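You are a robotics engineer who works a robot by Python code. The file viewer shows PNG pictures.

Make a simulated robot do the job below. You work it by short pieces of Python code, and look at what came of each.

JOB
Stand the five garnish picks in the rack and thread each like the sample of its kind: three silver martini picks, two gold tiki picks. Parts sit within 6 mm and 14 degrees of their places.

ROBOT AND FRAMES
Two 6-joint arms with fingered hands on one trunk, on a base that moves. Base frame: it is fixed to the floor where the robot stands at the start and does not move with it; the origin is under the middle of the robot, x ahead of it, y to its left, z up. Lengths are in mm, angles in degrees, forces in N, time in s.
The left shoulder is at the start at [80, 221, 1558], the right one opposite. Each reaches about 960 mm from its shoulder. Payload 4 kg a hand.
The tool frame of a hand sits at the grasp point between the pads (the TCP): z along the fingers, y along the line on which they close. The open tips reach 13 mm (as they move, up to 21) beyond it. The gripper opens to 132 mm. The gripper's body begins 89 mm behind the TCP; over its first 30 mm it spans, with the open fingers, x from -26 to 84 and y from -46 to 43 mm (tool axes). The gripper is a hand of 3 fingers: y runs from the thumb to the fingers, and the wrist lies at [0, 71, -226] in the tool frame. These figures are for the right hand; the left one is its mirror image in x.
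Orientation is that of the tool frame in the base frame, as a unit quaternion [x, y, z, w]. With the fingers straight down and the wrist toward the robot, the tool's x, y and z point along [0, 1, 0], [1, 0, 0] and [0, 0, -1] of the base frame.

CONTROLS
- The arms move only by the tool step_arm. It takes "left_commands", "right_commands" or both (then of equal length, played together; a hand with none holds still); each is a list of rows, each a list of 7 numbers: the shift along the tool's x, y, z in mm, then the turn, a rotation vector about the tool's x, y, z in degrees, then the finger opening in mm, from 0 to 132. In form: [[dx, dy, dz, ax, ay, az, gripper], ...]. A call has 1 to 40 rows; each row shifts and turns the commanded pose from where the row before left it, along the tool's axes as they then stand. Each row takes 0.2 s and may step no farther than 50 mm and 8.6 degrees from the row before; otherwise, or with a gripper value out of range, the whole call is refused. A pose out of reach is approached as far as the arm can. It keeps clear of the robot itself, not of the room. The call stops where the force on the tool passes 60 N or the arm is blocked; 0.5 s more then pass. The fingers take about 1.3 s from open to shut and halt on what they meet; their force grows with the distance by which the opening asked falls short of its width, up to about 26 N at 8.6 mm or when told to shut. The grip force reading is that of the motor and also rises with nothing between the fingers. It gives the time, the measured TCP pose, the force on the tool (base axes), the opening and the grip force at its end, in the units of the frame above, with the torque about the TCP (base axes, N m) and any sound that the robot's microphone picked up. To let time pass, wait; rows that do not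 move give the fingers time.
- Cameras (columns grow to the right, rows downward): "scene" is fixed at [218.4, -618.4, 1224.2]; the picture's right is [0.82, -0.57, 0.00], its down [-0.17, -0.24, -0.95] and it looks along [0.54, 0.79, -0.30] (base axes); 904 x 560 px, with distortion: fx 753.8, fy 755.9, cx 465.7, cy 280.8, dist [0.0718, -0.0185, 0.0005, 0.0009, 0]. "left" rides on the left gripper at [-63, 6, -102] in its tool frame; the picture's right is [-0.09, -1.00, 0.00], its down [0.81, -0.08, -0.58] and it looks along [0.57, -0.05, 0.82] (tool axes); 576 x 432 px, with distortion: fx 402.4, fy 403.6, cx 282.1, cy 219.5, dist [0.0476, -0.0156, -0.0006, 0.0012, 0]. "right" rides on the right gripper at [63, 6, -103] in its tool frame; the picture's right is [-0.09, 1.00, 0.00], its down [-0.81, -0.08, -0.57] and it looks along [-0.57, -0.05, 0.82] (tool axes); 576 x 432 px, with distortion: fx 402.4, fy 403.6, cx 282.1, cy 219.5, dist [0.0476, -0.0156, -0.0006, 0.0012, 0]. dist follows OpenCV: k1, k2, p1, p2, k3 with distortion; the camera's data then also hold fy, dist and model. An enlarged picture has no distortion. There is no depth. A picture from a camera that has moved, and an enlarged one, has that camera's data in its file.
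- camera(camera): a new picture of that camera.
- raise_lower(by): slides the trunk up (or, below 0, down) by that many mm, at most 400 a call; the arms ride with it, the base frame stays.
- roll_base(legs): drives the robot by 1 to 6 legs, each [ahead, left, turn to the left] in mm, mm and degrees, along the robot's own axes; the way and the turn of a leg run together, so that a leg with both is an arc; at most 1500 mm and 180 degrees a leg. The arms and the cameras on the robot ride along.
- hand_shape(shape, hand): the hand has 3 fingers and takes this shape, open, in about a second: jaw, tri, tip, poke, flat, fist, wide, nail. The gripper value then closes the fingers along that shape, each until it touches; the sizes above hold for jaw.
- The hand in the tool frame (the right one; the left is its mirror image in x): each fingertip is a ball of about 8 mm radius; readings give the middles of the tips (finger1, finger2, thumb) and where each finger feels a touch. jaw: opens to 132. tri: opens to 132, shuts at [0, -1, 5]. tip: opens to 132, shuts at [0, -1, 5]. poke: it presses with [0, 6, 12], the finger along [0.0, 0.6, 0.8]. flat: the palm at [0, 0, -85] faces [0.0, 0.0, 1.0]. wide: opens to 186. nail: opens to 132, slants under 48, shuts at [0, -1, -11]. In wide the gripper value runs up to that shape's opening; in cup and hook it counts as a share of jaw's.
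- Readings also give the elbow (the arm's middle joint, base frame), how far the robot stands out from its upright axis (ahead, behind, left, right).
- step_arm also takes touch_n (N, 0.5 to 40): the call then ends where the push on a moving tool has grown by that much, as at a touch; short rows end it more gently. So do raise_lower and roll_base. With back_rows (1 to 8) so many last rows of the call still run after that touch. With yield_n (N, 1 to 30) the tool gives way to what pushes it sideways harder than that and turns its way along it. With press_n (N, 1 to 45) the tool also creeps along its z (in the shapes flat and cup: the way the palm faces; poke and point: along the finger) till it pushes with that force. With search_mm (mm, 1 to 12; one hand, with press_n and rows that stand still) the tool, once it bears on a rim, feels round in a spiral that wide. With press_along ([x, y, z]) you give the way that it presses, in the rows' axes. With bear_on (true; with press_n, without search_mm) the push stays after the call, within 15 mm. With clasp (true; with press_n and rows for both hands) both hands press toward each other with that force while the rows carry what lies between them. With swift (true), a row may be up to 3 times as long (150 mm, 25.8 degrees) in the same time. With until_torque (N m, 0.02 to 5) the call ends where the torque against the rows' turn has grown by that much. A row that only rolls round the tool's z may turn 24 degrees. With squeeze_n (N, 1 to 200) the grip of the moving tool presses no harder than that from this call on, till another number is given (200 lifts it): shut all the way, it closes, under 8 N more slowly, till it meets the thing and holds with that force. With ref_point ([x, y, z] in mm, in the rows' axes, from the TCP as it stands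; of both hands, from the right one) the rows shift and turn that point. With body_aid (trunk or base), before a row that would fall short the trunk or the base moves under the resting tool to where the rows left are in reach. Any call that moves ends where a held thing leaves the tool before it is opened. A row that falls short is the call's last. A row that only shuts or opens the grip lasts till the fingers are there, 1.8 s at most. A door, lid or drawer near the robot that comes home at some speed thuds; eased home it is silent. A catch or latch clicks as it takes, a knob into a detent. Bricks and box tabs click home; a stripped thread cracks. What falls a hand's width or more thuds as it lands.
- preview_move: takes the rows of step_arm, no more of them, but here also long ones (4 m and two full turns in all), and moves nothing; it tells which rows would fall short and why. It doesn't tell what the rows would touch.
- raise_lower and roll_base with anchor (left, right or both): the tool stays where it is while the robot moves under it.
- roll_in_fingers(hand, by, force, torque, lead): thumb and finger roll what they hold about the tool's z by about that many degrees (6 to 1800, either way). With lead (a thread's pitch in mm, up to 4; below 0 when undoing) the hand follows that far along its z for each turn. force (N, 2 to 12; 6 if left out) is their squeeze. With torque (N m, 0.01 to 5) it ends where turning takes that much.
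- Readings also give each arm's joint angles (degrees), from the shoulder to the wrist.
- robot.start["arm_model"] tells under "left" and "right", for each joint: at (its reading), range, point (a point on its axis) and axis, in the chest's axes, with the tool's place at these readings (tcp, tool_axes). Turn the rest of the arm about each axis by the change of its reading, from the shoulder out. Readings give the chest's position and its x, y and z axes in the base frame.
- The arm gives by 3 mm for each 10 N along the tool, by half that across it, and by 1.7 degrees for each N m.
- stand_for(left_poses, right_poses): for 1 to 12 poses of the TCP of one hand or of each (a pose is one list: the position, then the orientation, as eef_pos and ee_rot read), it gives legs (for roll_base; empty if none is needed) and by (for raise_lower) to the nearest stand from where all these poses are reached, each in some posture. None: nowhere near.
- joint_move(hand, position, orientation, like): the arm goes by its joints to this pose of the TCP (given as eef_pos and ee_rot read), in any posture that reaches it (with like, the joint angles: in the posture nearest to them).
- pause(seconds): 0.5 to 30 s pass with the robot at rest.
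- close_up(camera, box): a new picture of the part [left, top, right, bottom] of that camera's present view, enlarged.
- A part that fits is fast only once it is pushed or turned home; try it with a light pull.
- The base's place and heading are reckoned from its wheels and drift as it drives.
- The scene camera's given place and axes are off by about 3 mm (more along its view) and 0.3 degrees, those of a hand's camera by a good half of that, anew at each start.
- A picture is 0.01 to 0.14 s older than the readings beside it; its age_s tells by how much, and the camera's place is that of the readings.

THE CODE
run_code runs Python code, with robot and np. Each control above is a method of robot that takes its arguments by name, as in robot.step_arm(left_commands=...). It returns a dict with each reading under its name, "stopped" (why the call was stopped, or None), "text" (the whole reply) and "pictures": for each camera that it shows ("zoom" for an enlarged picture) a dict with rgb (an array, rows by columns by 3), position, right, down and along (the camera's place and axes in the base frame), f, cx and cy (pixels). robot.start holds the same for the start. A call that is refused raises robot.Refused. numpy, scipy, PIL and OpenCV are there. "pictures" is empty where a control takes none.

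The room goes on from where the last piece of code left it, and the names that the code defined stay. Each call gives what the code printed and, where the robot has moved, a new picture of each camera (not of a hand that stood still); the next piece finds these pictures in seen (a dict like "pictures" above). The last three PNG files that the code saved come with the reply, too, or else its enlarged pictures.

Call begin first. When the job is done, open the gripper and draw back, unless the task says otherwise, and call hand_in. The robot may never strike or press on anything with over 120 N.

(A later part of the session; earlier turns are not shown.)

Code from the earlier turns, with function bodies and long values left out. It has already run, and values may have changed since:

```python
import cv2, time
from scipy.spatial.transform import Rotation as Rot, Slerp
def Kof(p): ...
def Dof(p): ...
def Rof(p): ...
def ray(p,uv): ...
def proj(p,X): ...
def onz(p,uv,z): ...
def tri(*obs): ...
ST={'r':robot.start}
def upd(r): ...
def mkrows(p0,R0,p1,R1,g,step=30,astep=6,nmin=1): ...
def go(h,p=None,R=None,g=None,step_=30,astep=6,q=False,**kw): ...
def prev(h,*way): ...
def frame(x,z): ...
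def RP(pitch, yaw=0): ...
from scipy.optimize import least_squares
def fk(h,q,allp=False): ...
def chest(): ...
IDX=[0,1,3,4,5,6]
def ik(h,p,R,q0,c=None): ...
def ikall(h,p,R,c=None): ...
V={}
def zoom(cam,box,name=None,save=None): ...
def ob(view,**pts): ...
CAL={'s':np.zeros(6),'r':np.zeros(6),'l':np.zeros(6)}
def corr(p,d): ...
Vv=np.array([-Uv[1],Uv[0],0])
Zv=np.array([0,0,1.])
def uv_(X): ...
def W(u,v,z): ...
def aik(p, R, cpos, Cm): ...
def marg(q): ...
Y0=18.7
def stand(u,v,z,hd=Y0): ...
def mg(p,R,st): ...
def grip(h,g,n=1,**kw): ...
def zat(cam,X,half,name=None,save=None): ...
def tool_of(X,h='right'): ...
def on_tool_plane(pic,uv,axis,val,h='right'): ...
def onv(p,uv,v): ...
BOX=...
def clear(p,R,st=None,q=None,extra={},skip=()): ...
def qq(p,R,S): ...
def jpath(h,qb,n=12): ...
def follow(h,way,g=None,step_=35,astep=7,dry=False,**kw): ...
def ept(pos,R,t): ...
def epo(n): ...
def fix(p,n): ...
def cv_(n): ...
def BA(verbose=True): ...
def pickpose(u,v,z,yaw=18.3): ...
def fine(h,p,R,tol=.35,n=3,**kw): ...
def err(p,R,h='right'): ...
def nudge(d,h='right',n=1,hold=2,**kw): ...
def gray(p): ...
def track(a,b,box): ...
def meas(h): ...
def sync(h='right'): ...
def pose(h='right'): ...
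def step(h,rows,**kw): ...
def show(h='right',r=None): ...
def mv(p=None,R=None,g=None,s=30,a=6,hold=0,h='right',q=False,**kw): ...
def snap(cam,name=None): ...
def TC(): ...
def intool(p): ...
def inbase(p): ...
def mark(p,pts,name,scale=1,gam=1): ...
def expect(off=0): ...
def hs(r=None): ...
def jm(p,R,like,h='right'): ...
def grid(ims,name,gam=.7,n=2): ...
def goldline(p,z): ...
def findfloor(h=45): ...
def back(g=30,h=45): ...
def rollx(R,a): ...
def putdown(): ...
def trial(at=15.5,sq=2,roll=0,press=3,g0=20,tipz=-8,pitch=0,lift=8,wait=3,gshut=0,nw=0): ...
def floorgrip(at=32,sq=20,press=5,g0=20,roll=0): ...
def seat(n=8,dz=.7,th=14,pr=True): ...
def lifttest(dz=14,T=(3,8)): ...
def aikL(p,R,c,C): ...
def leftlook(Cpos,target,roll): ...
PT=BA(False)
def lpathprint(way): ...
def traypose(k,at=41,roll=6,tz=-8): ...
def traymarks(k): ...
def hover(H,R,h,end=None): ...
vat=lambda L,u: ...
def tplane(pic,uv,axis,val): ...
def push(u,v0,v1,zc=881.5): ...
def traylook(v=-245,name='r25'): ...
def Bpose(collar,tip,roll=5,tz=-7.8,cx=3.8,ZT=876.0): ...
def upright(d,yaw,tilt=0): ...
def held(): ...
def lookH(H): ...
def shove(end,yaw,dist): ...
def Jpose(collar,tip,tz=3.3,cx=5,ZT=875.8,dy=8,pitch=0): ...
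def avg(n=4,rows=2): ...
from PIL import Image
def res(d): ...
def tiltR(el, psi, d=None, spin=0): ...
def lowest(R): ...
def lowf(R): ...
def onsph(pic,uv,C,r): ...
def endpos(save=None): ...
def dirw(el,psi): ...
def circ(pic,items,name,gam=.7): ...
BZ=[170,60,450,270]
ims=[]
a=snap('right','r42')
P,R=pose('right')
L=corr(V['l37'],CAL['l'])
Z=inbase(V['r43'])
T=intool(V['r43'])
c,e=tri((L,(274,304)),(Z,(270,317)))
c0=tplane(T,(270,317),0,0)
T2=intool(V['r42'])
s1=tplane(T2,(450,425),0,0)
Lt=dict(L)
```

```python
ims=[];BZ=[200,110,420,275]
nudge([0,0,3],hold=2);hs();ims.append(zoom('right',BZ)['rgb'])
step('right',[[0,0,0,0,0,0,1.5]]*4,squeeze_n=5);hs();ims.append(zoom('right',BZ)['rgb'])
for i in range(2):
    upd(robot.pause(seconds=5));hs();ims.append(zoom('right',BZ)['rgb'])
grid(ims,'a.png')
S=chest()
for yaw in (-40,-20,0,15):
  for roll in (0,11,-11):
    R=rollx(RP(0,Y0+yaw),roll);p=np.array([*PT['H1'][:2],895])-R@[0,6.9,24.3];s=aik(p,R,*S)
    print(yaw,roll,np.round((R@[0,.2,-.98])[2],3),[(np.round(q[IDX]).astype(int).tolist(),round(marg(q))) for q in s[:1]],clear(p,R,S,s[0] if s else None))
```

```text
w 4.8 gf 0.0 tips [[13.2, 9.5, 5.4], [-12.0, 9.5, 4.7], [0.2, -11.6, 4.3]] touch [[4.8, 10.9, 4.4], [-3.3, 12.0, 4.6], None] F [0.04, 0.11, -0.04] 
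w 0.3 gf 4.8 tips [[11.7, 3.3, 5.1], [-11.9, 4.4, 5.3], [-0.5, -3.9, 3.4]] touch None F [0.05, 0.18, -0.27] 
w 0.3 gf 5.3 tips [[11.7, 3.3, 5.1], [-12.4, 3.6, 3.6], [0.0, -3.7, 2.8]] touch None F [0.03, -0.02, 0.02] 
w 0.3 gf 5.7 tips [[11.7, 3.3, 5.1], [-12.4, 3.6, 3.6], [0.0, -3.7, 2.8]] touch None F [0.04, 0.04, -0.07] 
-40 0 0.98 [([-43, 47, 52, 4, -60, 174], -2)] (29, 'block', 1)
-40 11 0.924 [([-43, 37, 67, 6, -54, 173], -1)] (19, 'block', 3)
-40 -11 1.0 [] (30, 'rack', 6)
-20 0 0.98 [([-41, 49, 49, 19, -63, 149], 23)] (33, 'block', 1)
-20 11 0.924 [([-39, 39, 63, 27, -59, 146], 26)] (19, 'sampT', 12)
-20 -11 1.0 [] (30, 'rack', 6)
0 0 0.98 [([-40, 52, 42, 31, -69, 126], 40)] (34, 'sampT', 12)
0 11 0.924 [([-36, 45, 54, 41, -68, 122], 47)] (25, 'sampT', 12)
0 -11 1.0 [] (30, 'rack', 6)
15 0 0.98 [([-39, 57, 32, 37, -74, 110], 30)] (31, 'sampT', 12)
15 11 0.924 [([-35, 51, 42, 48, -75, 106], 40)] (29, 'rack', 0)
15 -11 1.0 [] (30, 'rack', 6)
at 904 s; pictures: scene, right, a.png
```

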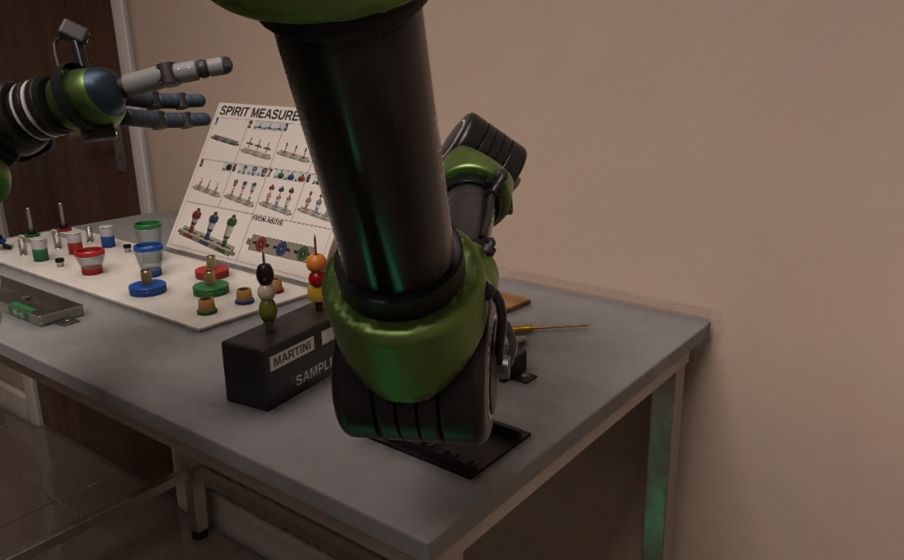

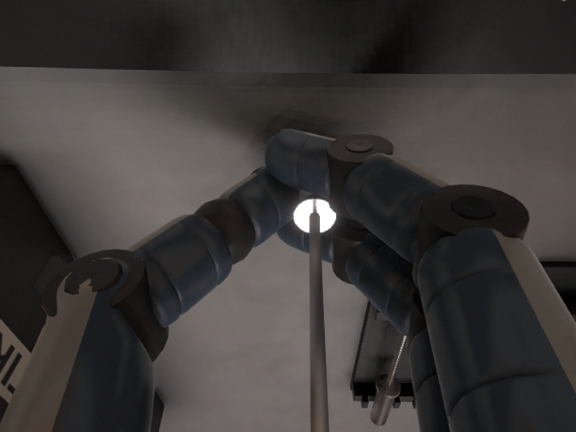

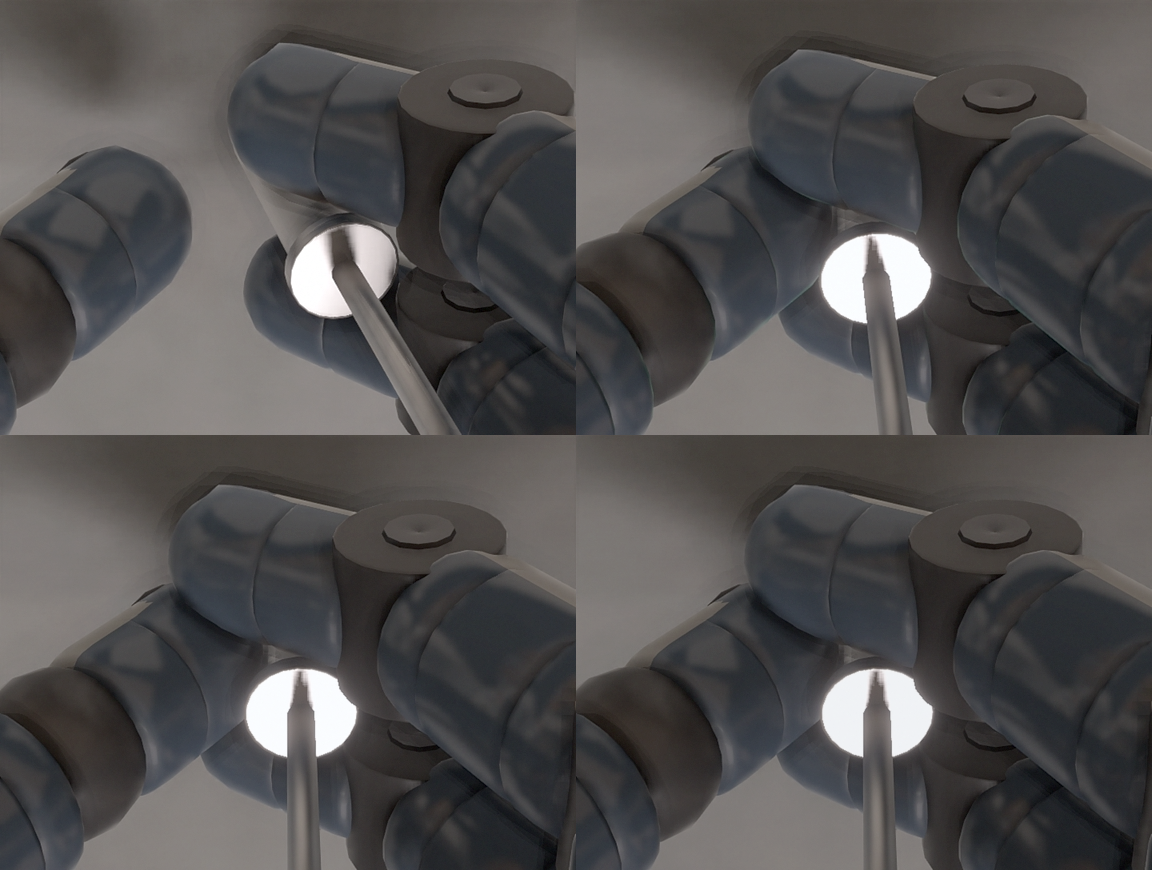

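```python
def axial(save='a.png',pl=True):
    z=zoom('right',[200,110,420,275],'rz');T=intool(z);f=snap('right','rf');return T,intool(f)
T,T2=axial()
c0=tplane(T,(301,277),0,0);s1=tplane(T2,(319,428),0,0);d=(s1-c0)/np.linalg.norm(s1-c0);en=c0-33.5*d;P,R=pose()
print(c0,d,en,uv_(P+R@en))
zat('left',W(637,-132,885),45,'l38','a.png')
```

```text
[ 0.    9.03 -9.1 ] [ 0.   -0.06 -1.  ] [ 0.   11.05 24.33] [ 637.46 -137.69  865.58]
at 904 s; pictures: a.png
```

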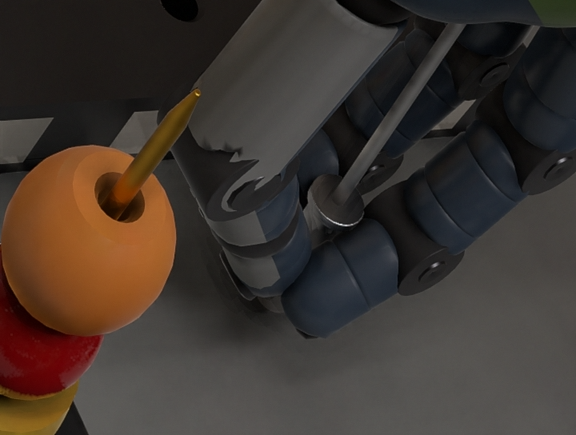

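```python
R=RP(0,Y0+3);S=chest()
way=[(W(637,-126,920),R),(W(697,-100,920),R),(W(697,-50,920),R),(W(697,0,920),R),(W(697,62,920),R)]
for p,R_ in way:
    s=aik(p,R_,*S);print(np.round(s[0][IDX]),clear(p,R_,S,s[0]))
follow('right',way[:1],step_=4,astep=1)
a=zoom('right',BZ)['rgb']
follow('right',way[1:3],step_=6,astep=1)
grid([a,zoom('right',BZ)['rgb']],'a.png');hs()
```

```text
[-28.  24.  92.  35. -95. 126.] (33, 'block', 7)
[-27.  34.  76.  35. -90. 122.] (35, 'rack', 0)
[-32.  38.  68.  34. -85. 124.] (35, 'rack', 0)
[-35.  44.  58.  33. -79. 124.] (27, 'sampT', 12)
[-40.  54.  39.  33. -69. 123.] (35, 'sampT', 12)
t 906.1 uvz [ 636.97 -126.    919.7 ] read- [-0.16 -0.02 -1.7 ] 0.3deg F [-0.6, 0.7, -0.8] w 0.3 gf 5.2 J [-28.  24.  93.  36. -95. 127.]  []
t 910.6 uvz [696.55 -50.4  919.44] read- [-0.67 -0.6  -0.84] 0.2deg F [0.3, 0.5, -0.7] w 0.3 gf 4.5 J [-32.  37.  71.  34. -85. 124.]  []
w 0.3 gf 4.5 tips [[11.7, 3.3, 5.1], [-12.4, 3.6, 3.6], [0.0, -3.7, 2.8]] touch None F None
at 911 s; pictures: scene, right, a.png
```

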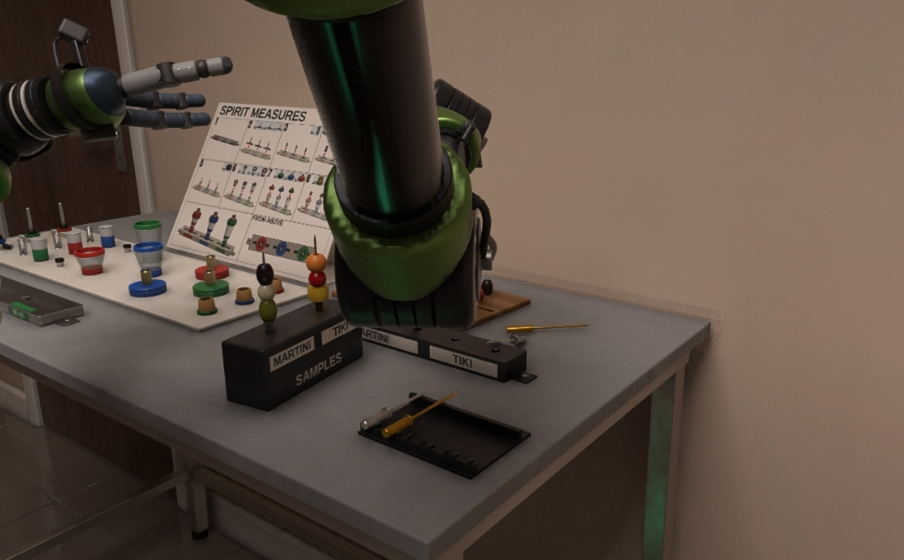

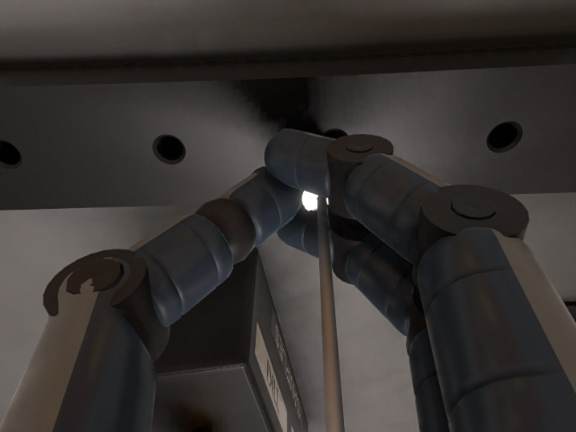

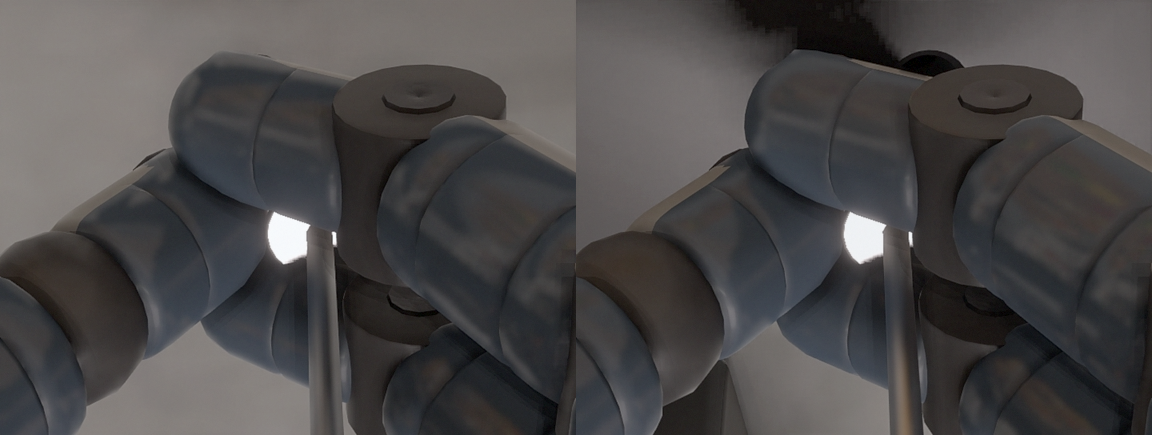

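```python
nudge([0,0,5],n=3);hs()
z=zoom('right',[270,165,360,232],'rz','b.png');f=snap('right','rf')
zat('left',W(697,-60,900),45,'l39','a.png')
```

```text
w 0.3 gf 5.2 tips [[11.7, 3.3, 5.1], [-12.4, 3.6, 3.6], [0.0, -3.7, 2.8]] touch None F [-0.06, 0.07, -0.22]
at 912 s; pictures: scene, right, b.png, a.png
```

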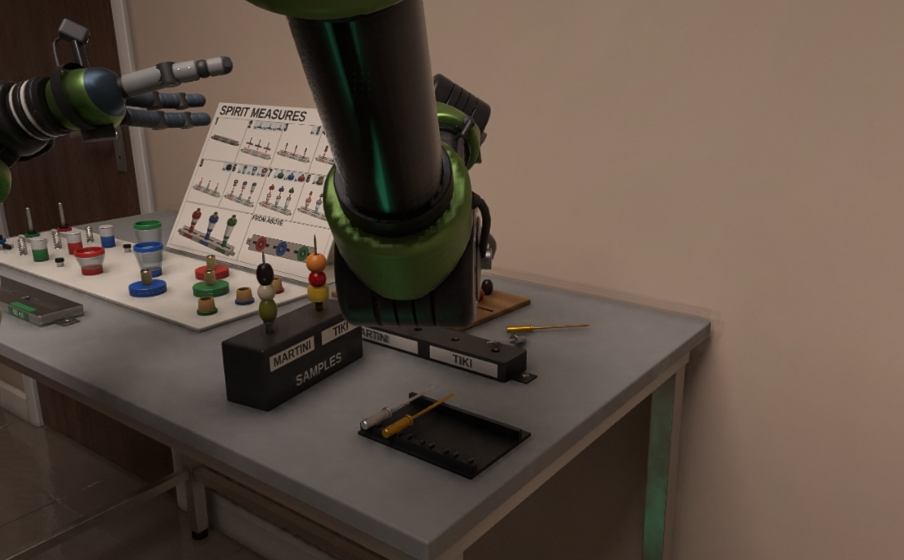

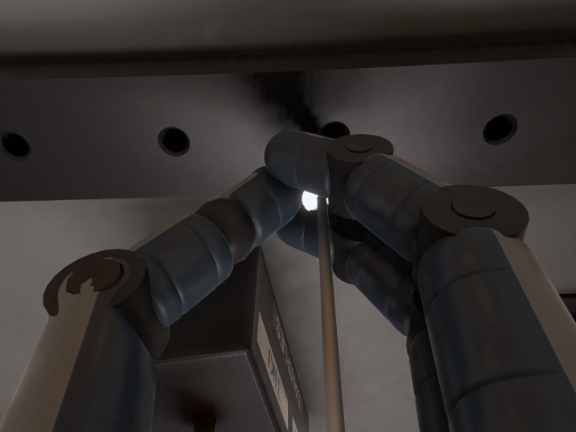

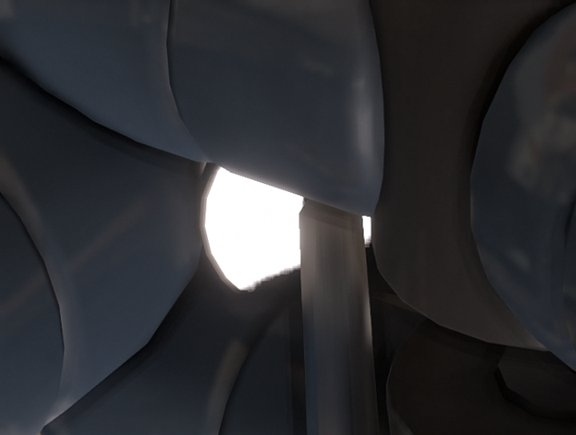

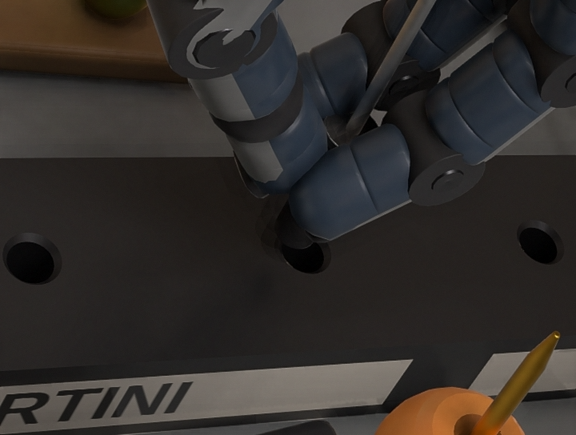

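```python
P,R=pose();T=intool(V['rz']);T2=intool(V['rf']);L=corr(V['l39'],CAL['l']);Z=inbase(V['rf'])
c0=tplane(T,(333,212),0,0);s1=tplane(T2,(335,428),0,0);d=(s1-c0)/np.linalg.norm(s1-c0);en=c0-33.5*d
print(c0,d,en,uv_(P+R@en))
print('shaft tri',[ (np.round(R.T@(tri((L,a),(Z,b))[0]-P),1),tri((L,a),(Z,b))[1][0]) for a,b in (((347,141),(322,198)),)])
print('proj in L: collar',proj(L,P+R@c0),'end',proj(L,P+R@en),'shaft',proj(L,P+R@(c0+30*d)),'tips',[proj(L,P+R@np.array(t)) for t in ST['r']['right_fingertips']])
for n,q in (('H2',(174,141)),('H4',(500,129)),('H1',(15,145))): print(n,uv_(onz(Z,q,887)),uv_(onz(Z,q,885)),uv_(PT[n]))
print('L holes',[proj(L,PT[n]) for n in ('H2','H3','H4')])
Image.fromarray(cv2.resize((255*(V['l39']['rgb'][150:300,200:400]/255.)**.45).astype('uint8'),None,fx=4,fy=4,interpolation=cv2.INTER_CUBIC)).save('a.png')
```

```text
[ 0.   11.85 -0.29] [ 0.   -0.06 -1.  ] [ 0.   13.76 33.16] [697.2  -63.8  891.26]
shaft tri [(array([-0.2, 12.1, -0.3]), np.float64(0.24863783471967008))]
proj in L: collar [344.39 140.07] end [288.02 242.72] shaft [398.65  41.24] tips [array([278.73, 112.33]), array([321.16, 205.92]), array([270.51, 153.47])]
H2 [700.26 -10.32 887.  ] [699.39  -9.71 885.  ] [697.18  -8.35 886.93]
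H4 [ 699.59 -128.9   887.  ] [ 698.71 -130.    885.  ] [ 696.48 -128.2   887.17]
H1 [700.7   48.05 887.  ] [699.84  49.5  885.  ] [697.54  51.57 886.27]
L holes [array([ 26.94, 264.9 ]), array([299.57, 255.83]), array([535.64, 248.32])]
at 912 s; pictures: a.png
```

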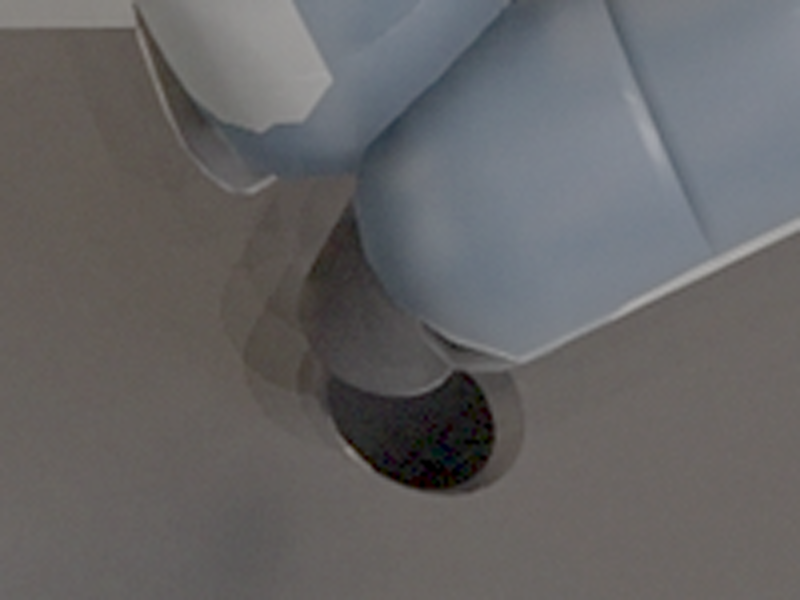

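```python
def plumb(R,d):
    a=R@d;ax=np.cross(a,Zv);ang=np.arcsin(np.linalg.norm(ax));return Rot.from_rotvec(ax/np.linalg.norm(ax)*ang).as_matrix()@R
R2=plumb(R,d);H=W(699.05,-69.85,885.3)
mv(H+[0,0,4]-R2@en,R2,s=2,a=1,hold=2)
ims=[zat('left',W(697,-66,893),28,'l40')['rgb']]
r=mv(H+[0,0,-4]-R2@en,R2,s=1,hold=2,touch_n=1.5);hs()
ims.append(zat('left',W(697,-66,893),28,'l41')['rgb']);ims.append(zoom('right',BZ)['rgb'])
grid(ims,'a.png',gam=.5)
```

```text
t 913.4 uvz [698.67 -57.81 923.1 ] read- [ 1.33  1.19 -0.5 ] 0.1deg F [0.0, -0.13, 0.1] w 0.3 gf 4.7 J [-30.  36.  72.  37. -86. 123.]  []
t 915.5 uvz [698.58 -58.08 915.11] read- [ 0.81 -0.34 -0.41] 0.2deg F [-0.09, 0.49, -0.49] w 0.3 gf 4.9 J [-30.  36.  72.  37. -85. 122.]  []
w 0.3 gf 4.9 tips [[11.7, 3.3, 5.1], [-12.4, 3.6, 3.6], [0.0, -3.7, 2.8]] touch None F [-0.09, 0.49, -0.49]
at 916 s; pictures: scene, right, a.png
```

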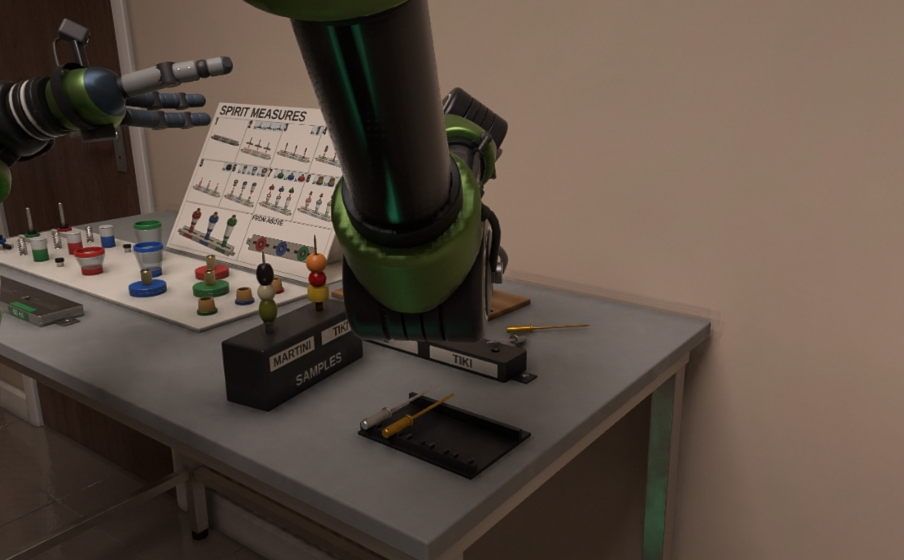

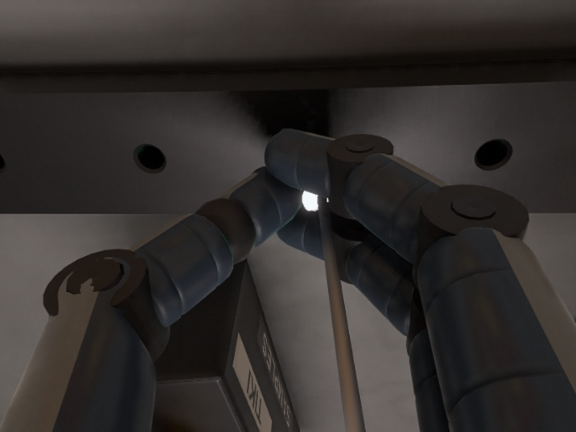

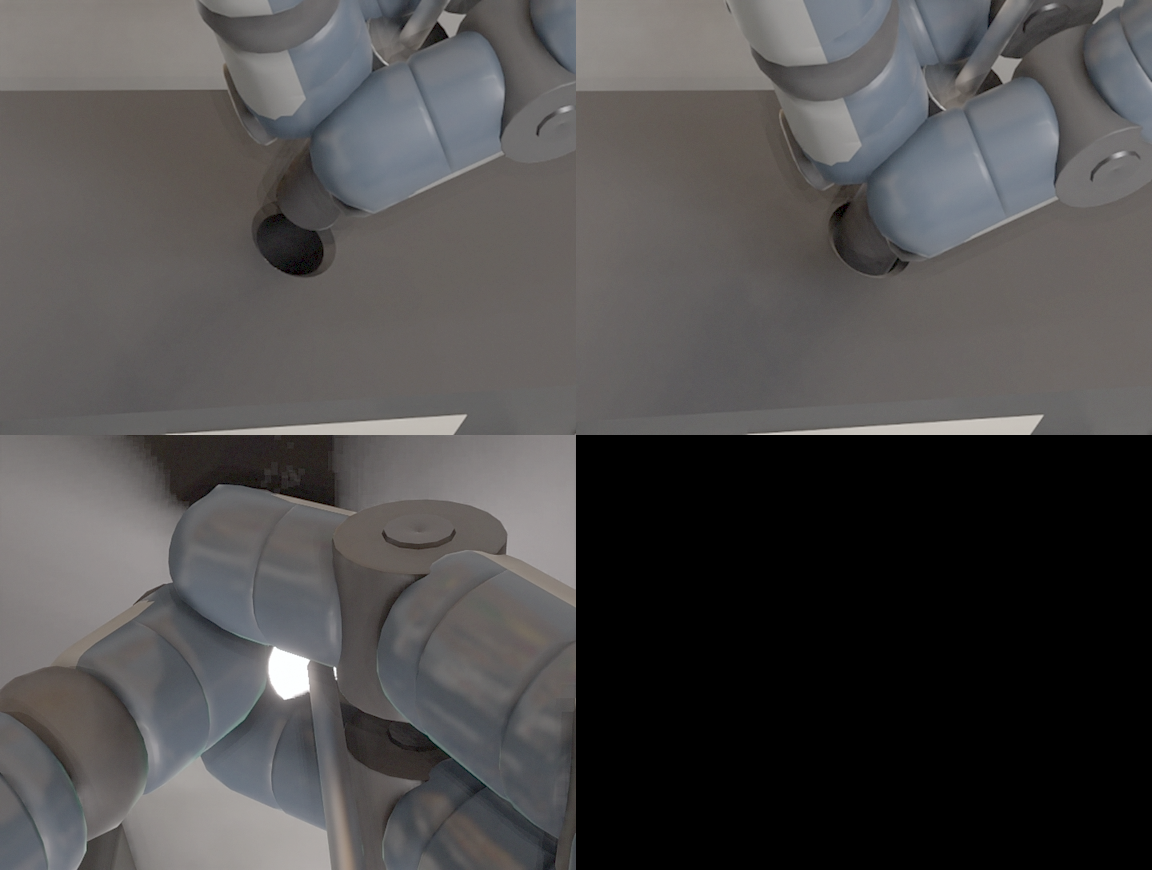

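```python
r=mv(H+[0,0,-16]-R2@en,R2,s=1.5,hold=2,touch_n=2);hs()
ims=[zat('left',W(697,-66,893),28,'l41')['rgb'],zoom('right',BZ)['rgb']]
grid(ims,'a.png',gam=.5)
```

```text
t 918.2 uvz [698.4  -58.19 903.19] read- [-0.22 -0.98  0.01] 0.2deg F [-1.06, 0.06, 0.46] w 0.3 gf 3.6 J [-30.  36.  70.  37. -83. 122.]  []
w 0.3 gf 3.6 tips [[11.7, 2.5, 5.2], [-12.4, 4.3, 4.9], [0.0, -3.7, 2.8]] touch None F [-1.06, 0.06, 0.46]
at 918 s; pictures: scene, right, a.png
```

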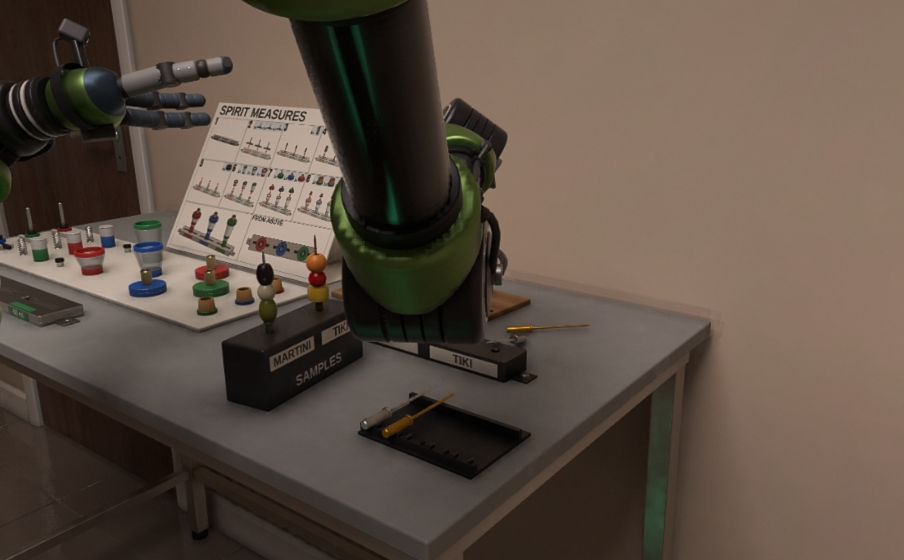

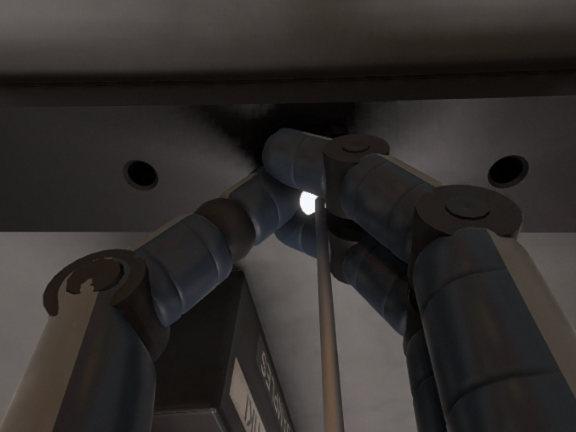

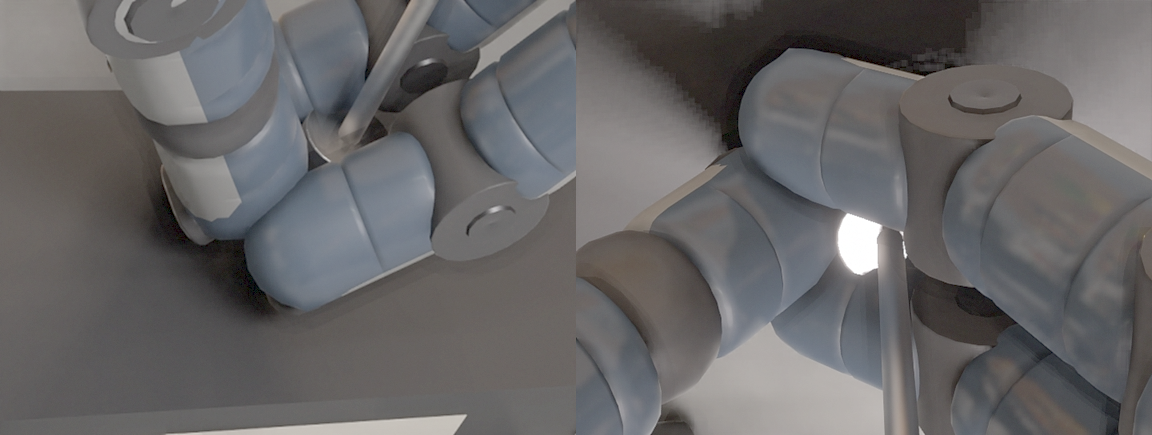

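```python
for g in (5,10,15,20,26,32,38,44):
    r=step('right',[[0,0,0,0,0,0,g]]*2);print(g,r['right_mean force'],r.get('right_touch'),r['stopped'])
ims=[zat('left',W(697,-66,905),45,'l41')['rgb'],snap('right')['rgb'][:,:]]
ims[0]=ims[0][:432]
grid(ims,'a.png',gam=.6)
```

```text
5 [-1.22, 0.3, 0.08] [[5.2, 13.6, -0.1], [-7.0, 13.9, 1.6], None] None
10 [-0.72, -0.13, -0.15] [None, [-5.5, 12.9, 5.5], None] None
15 [-0.98, -0.44, 0.03] [None, [-5.7, 13.3, 5.3], None] None
20 [0.05, -0.08, -0.09] None None
26 [0.05, 0.02, 0.16] None None
32 [0.06, 0.23, -0.02] None None
38 [-0.1, 0.16, 0.05] None None
44 [-0.29, -0.02, -0.28] None None
at 925 s; pictures: scene, right, a.png
```

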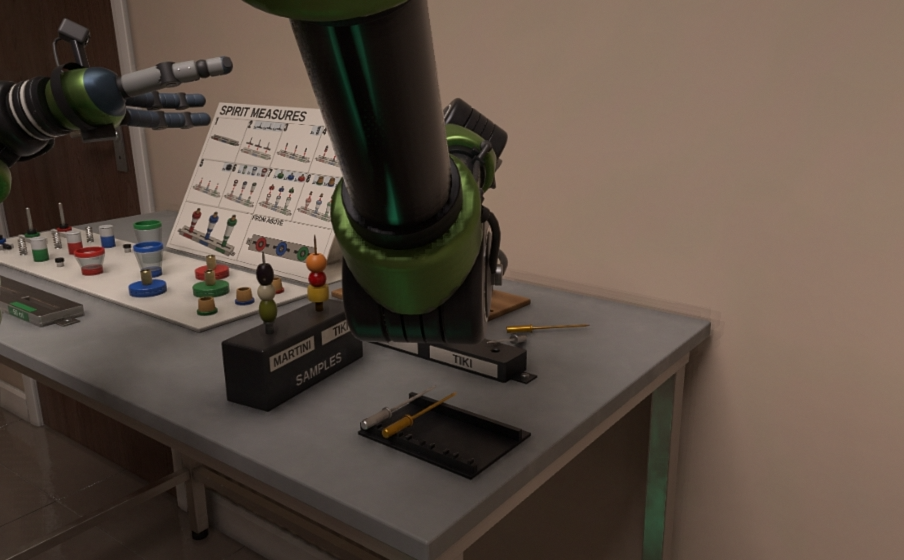

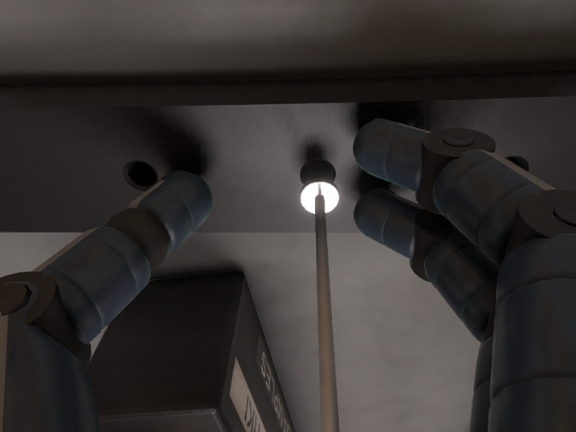

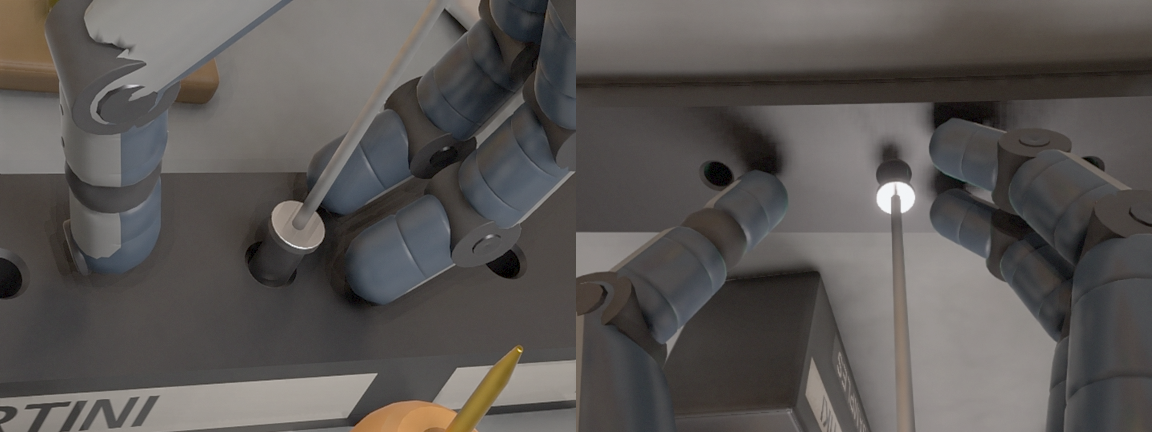

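```python
mv(pose()[0]-Vv*8,q=True);mv(pose()[0]+[0,0,110],s=15,touch_n=2)
BOX['pick3']=[690,705,-77,-61,887,980]
S=chest();R=RP(0,Y0+13);p=W(790,-165,915);s=aik(p,R,*S);print(np.round(s[0][IDX]),clear(p,R,S,s[0]))
follow('right',[(W(770,-165,1012),R),(W(785,-165,925),R)],step_=20,astep=4)
snap('right','r44');zoom('left',[20,190,380,430],'l42','a.png')
```

```text
t 931.2 uvz [ 698.54  -66.07 1012.88] read- [-0.04  0.03 -0.48] 0.1deg F [0.3, 0.1, -1.0] w 42.0 gf 0.1 J [-29.  40.  81.  38. -96. 130.]  []
[-18.  48.  51.  40. -92. 100.] (51, 'board', 6)
t 934.2 uvz [ 785.2  -165.19  925.52] read- [ 0.31 -0.29  0.78] 0.0deg F [0.1, 0.0, -0.6] w 42.0 gf 0.1 J [-18.  45.  57.  40. -95. 103.]  []
at 934 s; pictures: scene, right, a.png
```

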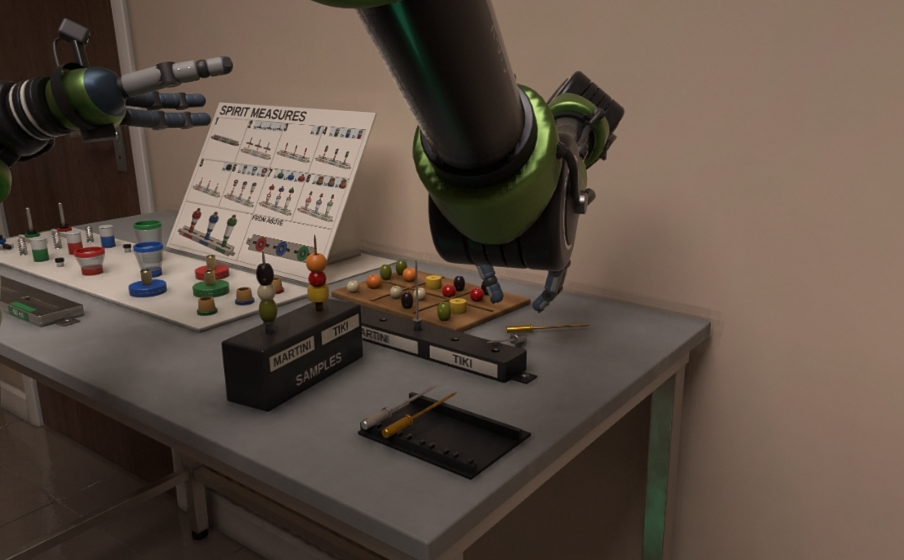

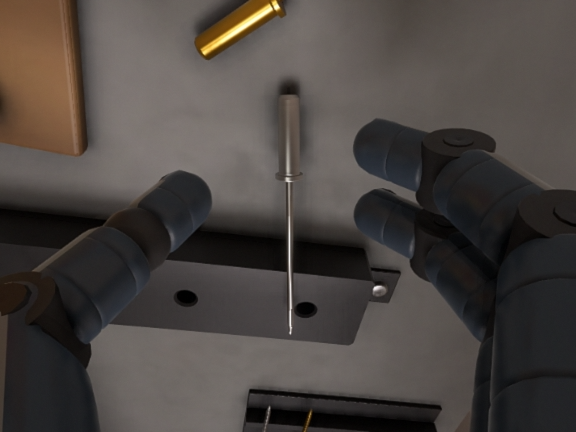

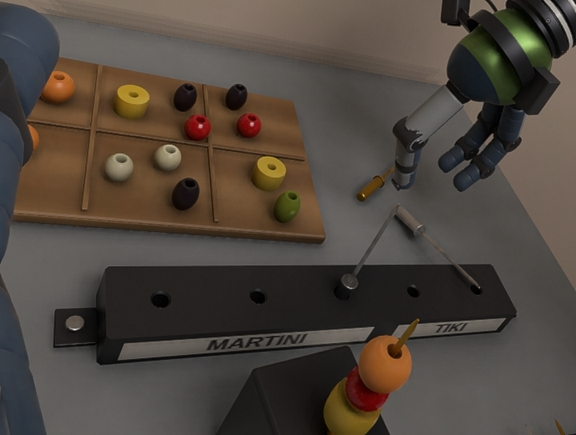

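```python
Z=inbase(V['r44']);ZT=860.5
for n,q in (('H4',(186,298)),('H5',(305,310))): print(n,uv_(onz(Z,q,885.5)))
en=onz(Z,(289,97),ZT+4.6);tp=onz(Z,(290,334),ZT+34);print(uv_(en),uv_(tp),np.linalg.norm(tp-en),uv_(onz(Z,(204,48),ZT+4.75)),uv_(onz(Z,(280,6),ZT+6)),uv_(onz(Z,(290,272),885.5)))
def poke_end(en,psi,dist,R,f=1,z=10.8,back=15):
    grip('right',40,3);t=np.array(ST['r']['right_fingertips'][f]);d=dirw(0,psi);T0=np.array([*(en-d*back)[:2],860+z]);S=chest()
    for X in (T0+[0,0,22],T0,T0+d*(dist+back-8)):
        s=aik(X-R@t,R,*S);print(np.round(s[0][IDX]),clear(X-R@t,R,S,s[0],skip=('table',)))
    mv(T0+[0,0,22]-R@t,R,s=15,a=5,hold=1,q=True);r=mv(T0-R@t,R,s=3,hold=1,touch_n=1.5,q=True);a=snap('right')['rgb']
    if not r['stopped']: mv(pose()[0]+d*(back-8+dist),s=2,hold=1,touch_n=2,q=True)
    b=snap('right')['rgb'];grid([a,b],'a.png')
    mv(pose()[0]-d*4,q=True);mv(pose()[0]+[0,0,25],s=8,q=True)
d=uv_(tp-en);psi=np.degrees(np.arctan2(d[1],d[0]));print(psi)
poke_end(en,psi,31,RP(38,Y0+13),back=13)
```

```text
H4 [ 697.21 -129.17  885.5 ]
H5 [ 696.23 -189.15  885.5 ]
[ 796.4  -166.75  865.1 ] [ 687.86 -182.45  894.5 ] 113.53663125661164 [ 810.29 -132.44  865.25] [ 827.99 -158.88  866.5 ] [ 720.91 -177.82  885.5 ]
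-171.76842827759015
w 38.2 gf 0.1 tips [[11.7, 28.0, 5.9], [-11.5, 27.4, 6.8], [0.0, -29.1, 4.3]] {} None
[-22.  25.  80.  37. -66.  83.] (23, 'board', 6)
[-22.  25.  77.  38. -64.  81.] (9, 'board', 7)
[-23.  19.  85.  36. -65.  83.] (17, 'board', 7)
at 945 s; pictures: scene, right, a.png
```

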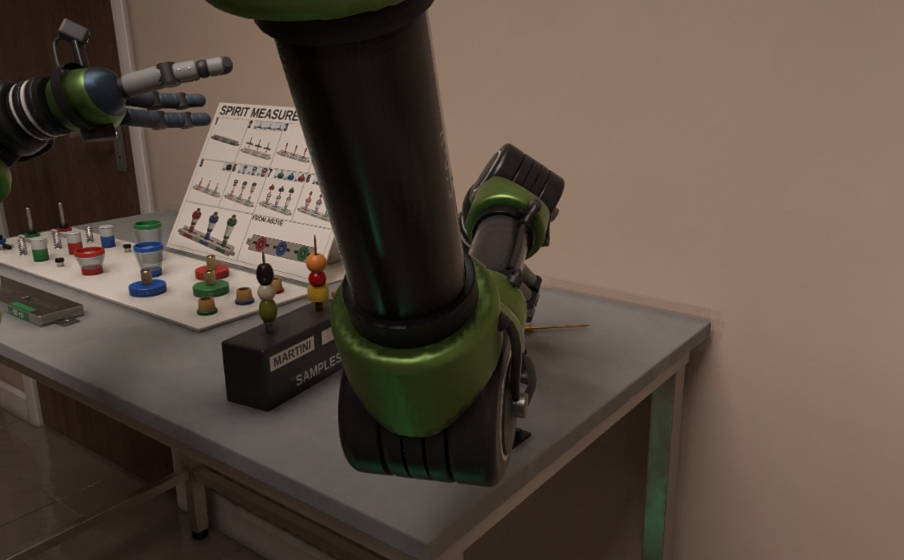

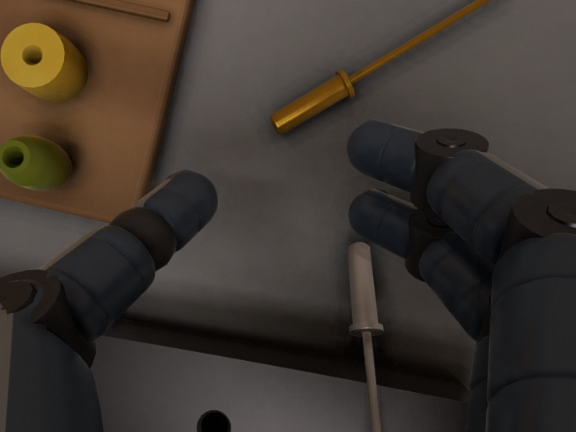

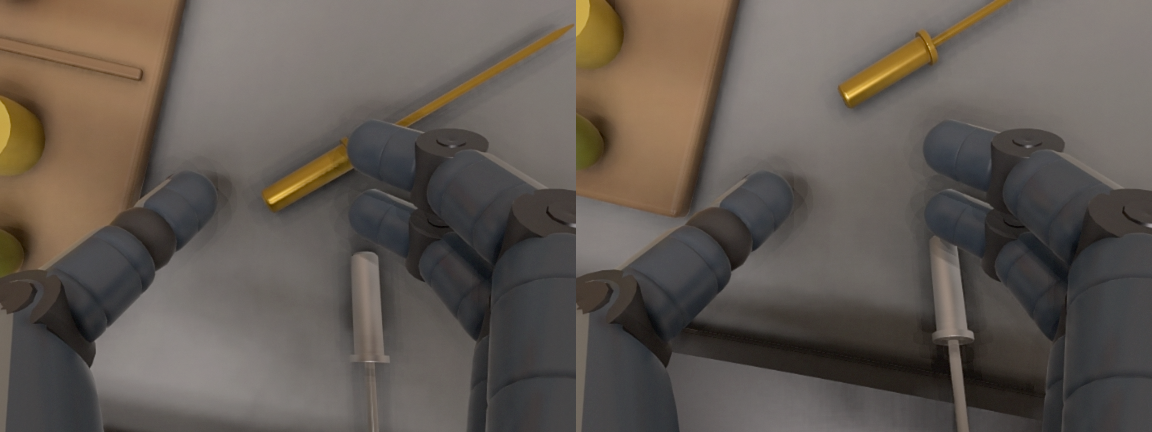

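```python
mv(W(752,-171,910),RP(0,Y0+10),s=15,a=5,hold=2)
snap('right','r45');zoom('right',[200,90,380,225],'r46','a.png');zoom('left',[20,190,380,430],'l43','b.png')
```

```text
t 947.5 uvz [ 752.38 -171.1   910.2 ] read- [ 0.57 -0.15  0.3 ] 0.3deg F [-0.36, -0.11, -0.54] w 38.2 gf 0.0 J [-19.  38.  68.  39. -96. 108.]  []
at 947 s; pictures: scene, right, a.png, b.png
```

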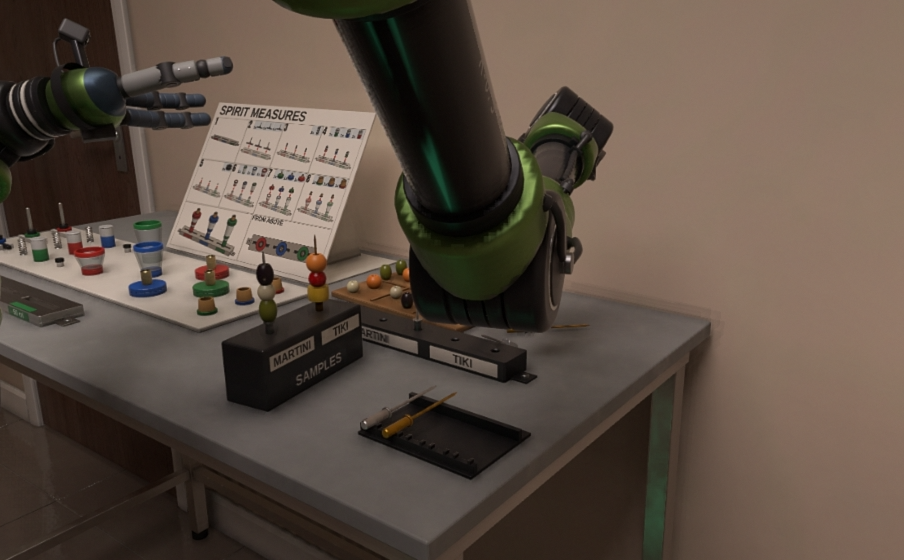

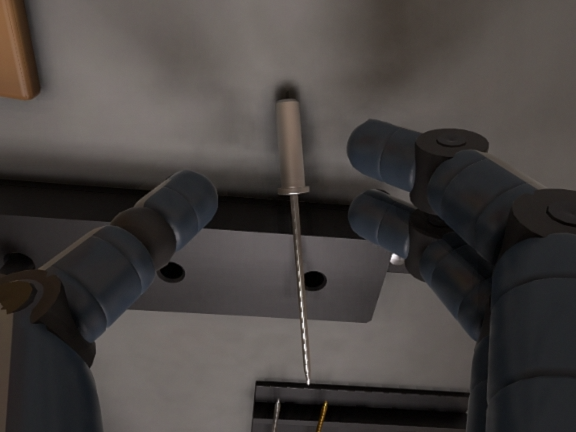

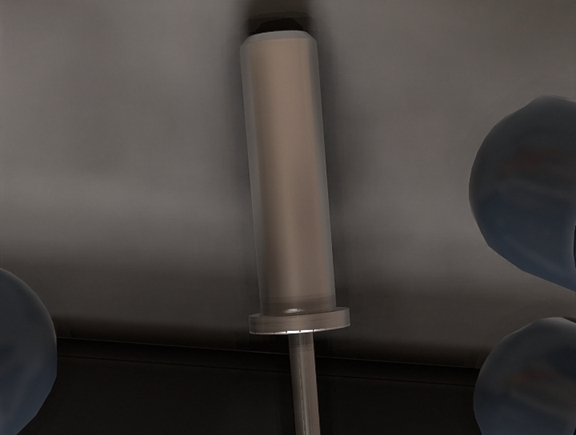

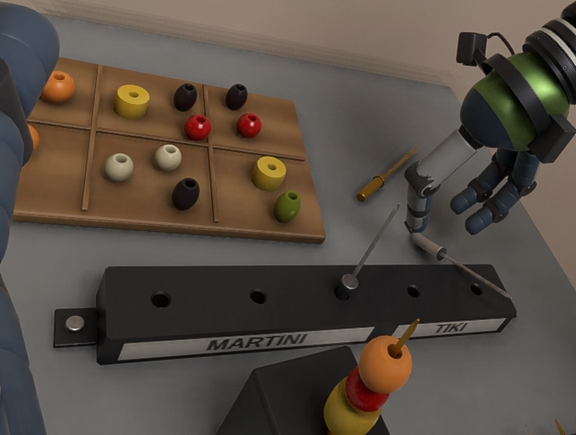

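```python
def fitlean(obs,x0,zt=860.3):
    # obs: list of (pic,pixel,s); x=(u,v,yaw,el)
    def mk(x):
        e=np.radians(x[3]);return W(x[0],x[1],zt+4.75*np.cos(e)-1.2*np.sin(e)),dirw(x[3],x[2])
    def res(x):
        E,D=mk(x);o=[]
        for pic,q,s in obs:
            c,dr=ray(pic,q);X=E+s*D-c;o+=list(X-dr*(X@dr))
        return np.array(o)
    s=least_squares(res,x0);print('fit',s.x,'res',np.round(np.abs(s.fun).max(),2));return mk(s.x)+(s.x,)
Z=inbase(V['r45']);Z2=inbase(V['r46'])
print('holes',uv_(onz(Z,(171,272),885.5)),uv_(onz(Z,(315,281),885.5)),'edge',uv_(onz(Z,(297,235),885.5)))
E,D0,x=fitlean([(Z2,(278,34),0),(Z2,(300,329),33.5),(Z,(308.5,385),111.5)],[765,-170,187,27])
print('rack-edge check',[uv_(E+s*D0) for s in (45,50,55)])
def ringpose(E,D0,x,mirror=False,st=17.5,phi=28):
    el=x[3];pit=max(0,phi-el)
    R=RP(pit,Y0+x[2]-180) if mirror else RP(-pit,Y0+x[2])
    return E+st*D0-R@np.array([0,0,4.7]),R
def overlay(E,D0,box=(190,90,410,255),name='a.png'):
    z=zoom('right',box,'rz');T=intool(z);pw,Rw=pose()
    return circ(T,[(t,8) for t in ST['r']['right_fingertips']]+[(Rw.T@(E+s*D0-pw),r_) for s,r_ in ((1,4.75),(17.5,4.75),(32.2,6),(50,1.75))],name)
p,R=ringpose(E,D0,x,True);print(uv_(p),clear(p,R,skip=('table',)))
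grip('right',18,3)
mv(p+[0,0,14],R,s=6,a=3,hold=1,q=True)
r=mv(p,R,s=2,hold=2,touch_n=1.5);hs();overlay(E,D0);
```

```text
holes [ 697.75 -129.03  885.5 ] [ 697.21 -190.04  885.5 ] edge [ 721.21 -179.75  885.5 ]
fit [ 766.61 -171.97  189.73   28.16] res 0.34
rack-edge check [array([ 727.5 , -178.67,  885.16]), array([ 723.16, -179.42,  887.52]), array([ 718.81, -180.16,  889.87])]
[ 751.4  -174.58  876.88] (14, 'rack', 1)
w 19.2 gf 0.0 tips [[12.2, 17.3, 5.0], [-12.1, 17.3, 4.5], [0.3, -18.2, 4.5]] {} None
t 952.1 uvz [ 751.17 -174.54  876.79] read- [-1.28  0.21 -0.49] 0.1deg F [0.27, 0.44, 0.26] w 18.6 gf 0.1 J [-18.  36.  65.  39. -92. 105.]  []
w 18.6 gf 0.1 tips [[12.2, 17.3, 5.0], [-12.1, 17.3, 4.5], [0.3, -18.2, 4.5]] touch None F [0.27, 0.44, 0.26]
at 952 s; pictures: scene, right, a.png
```

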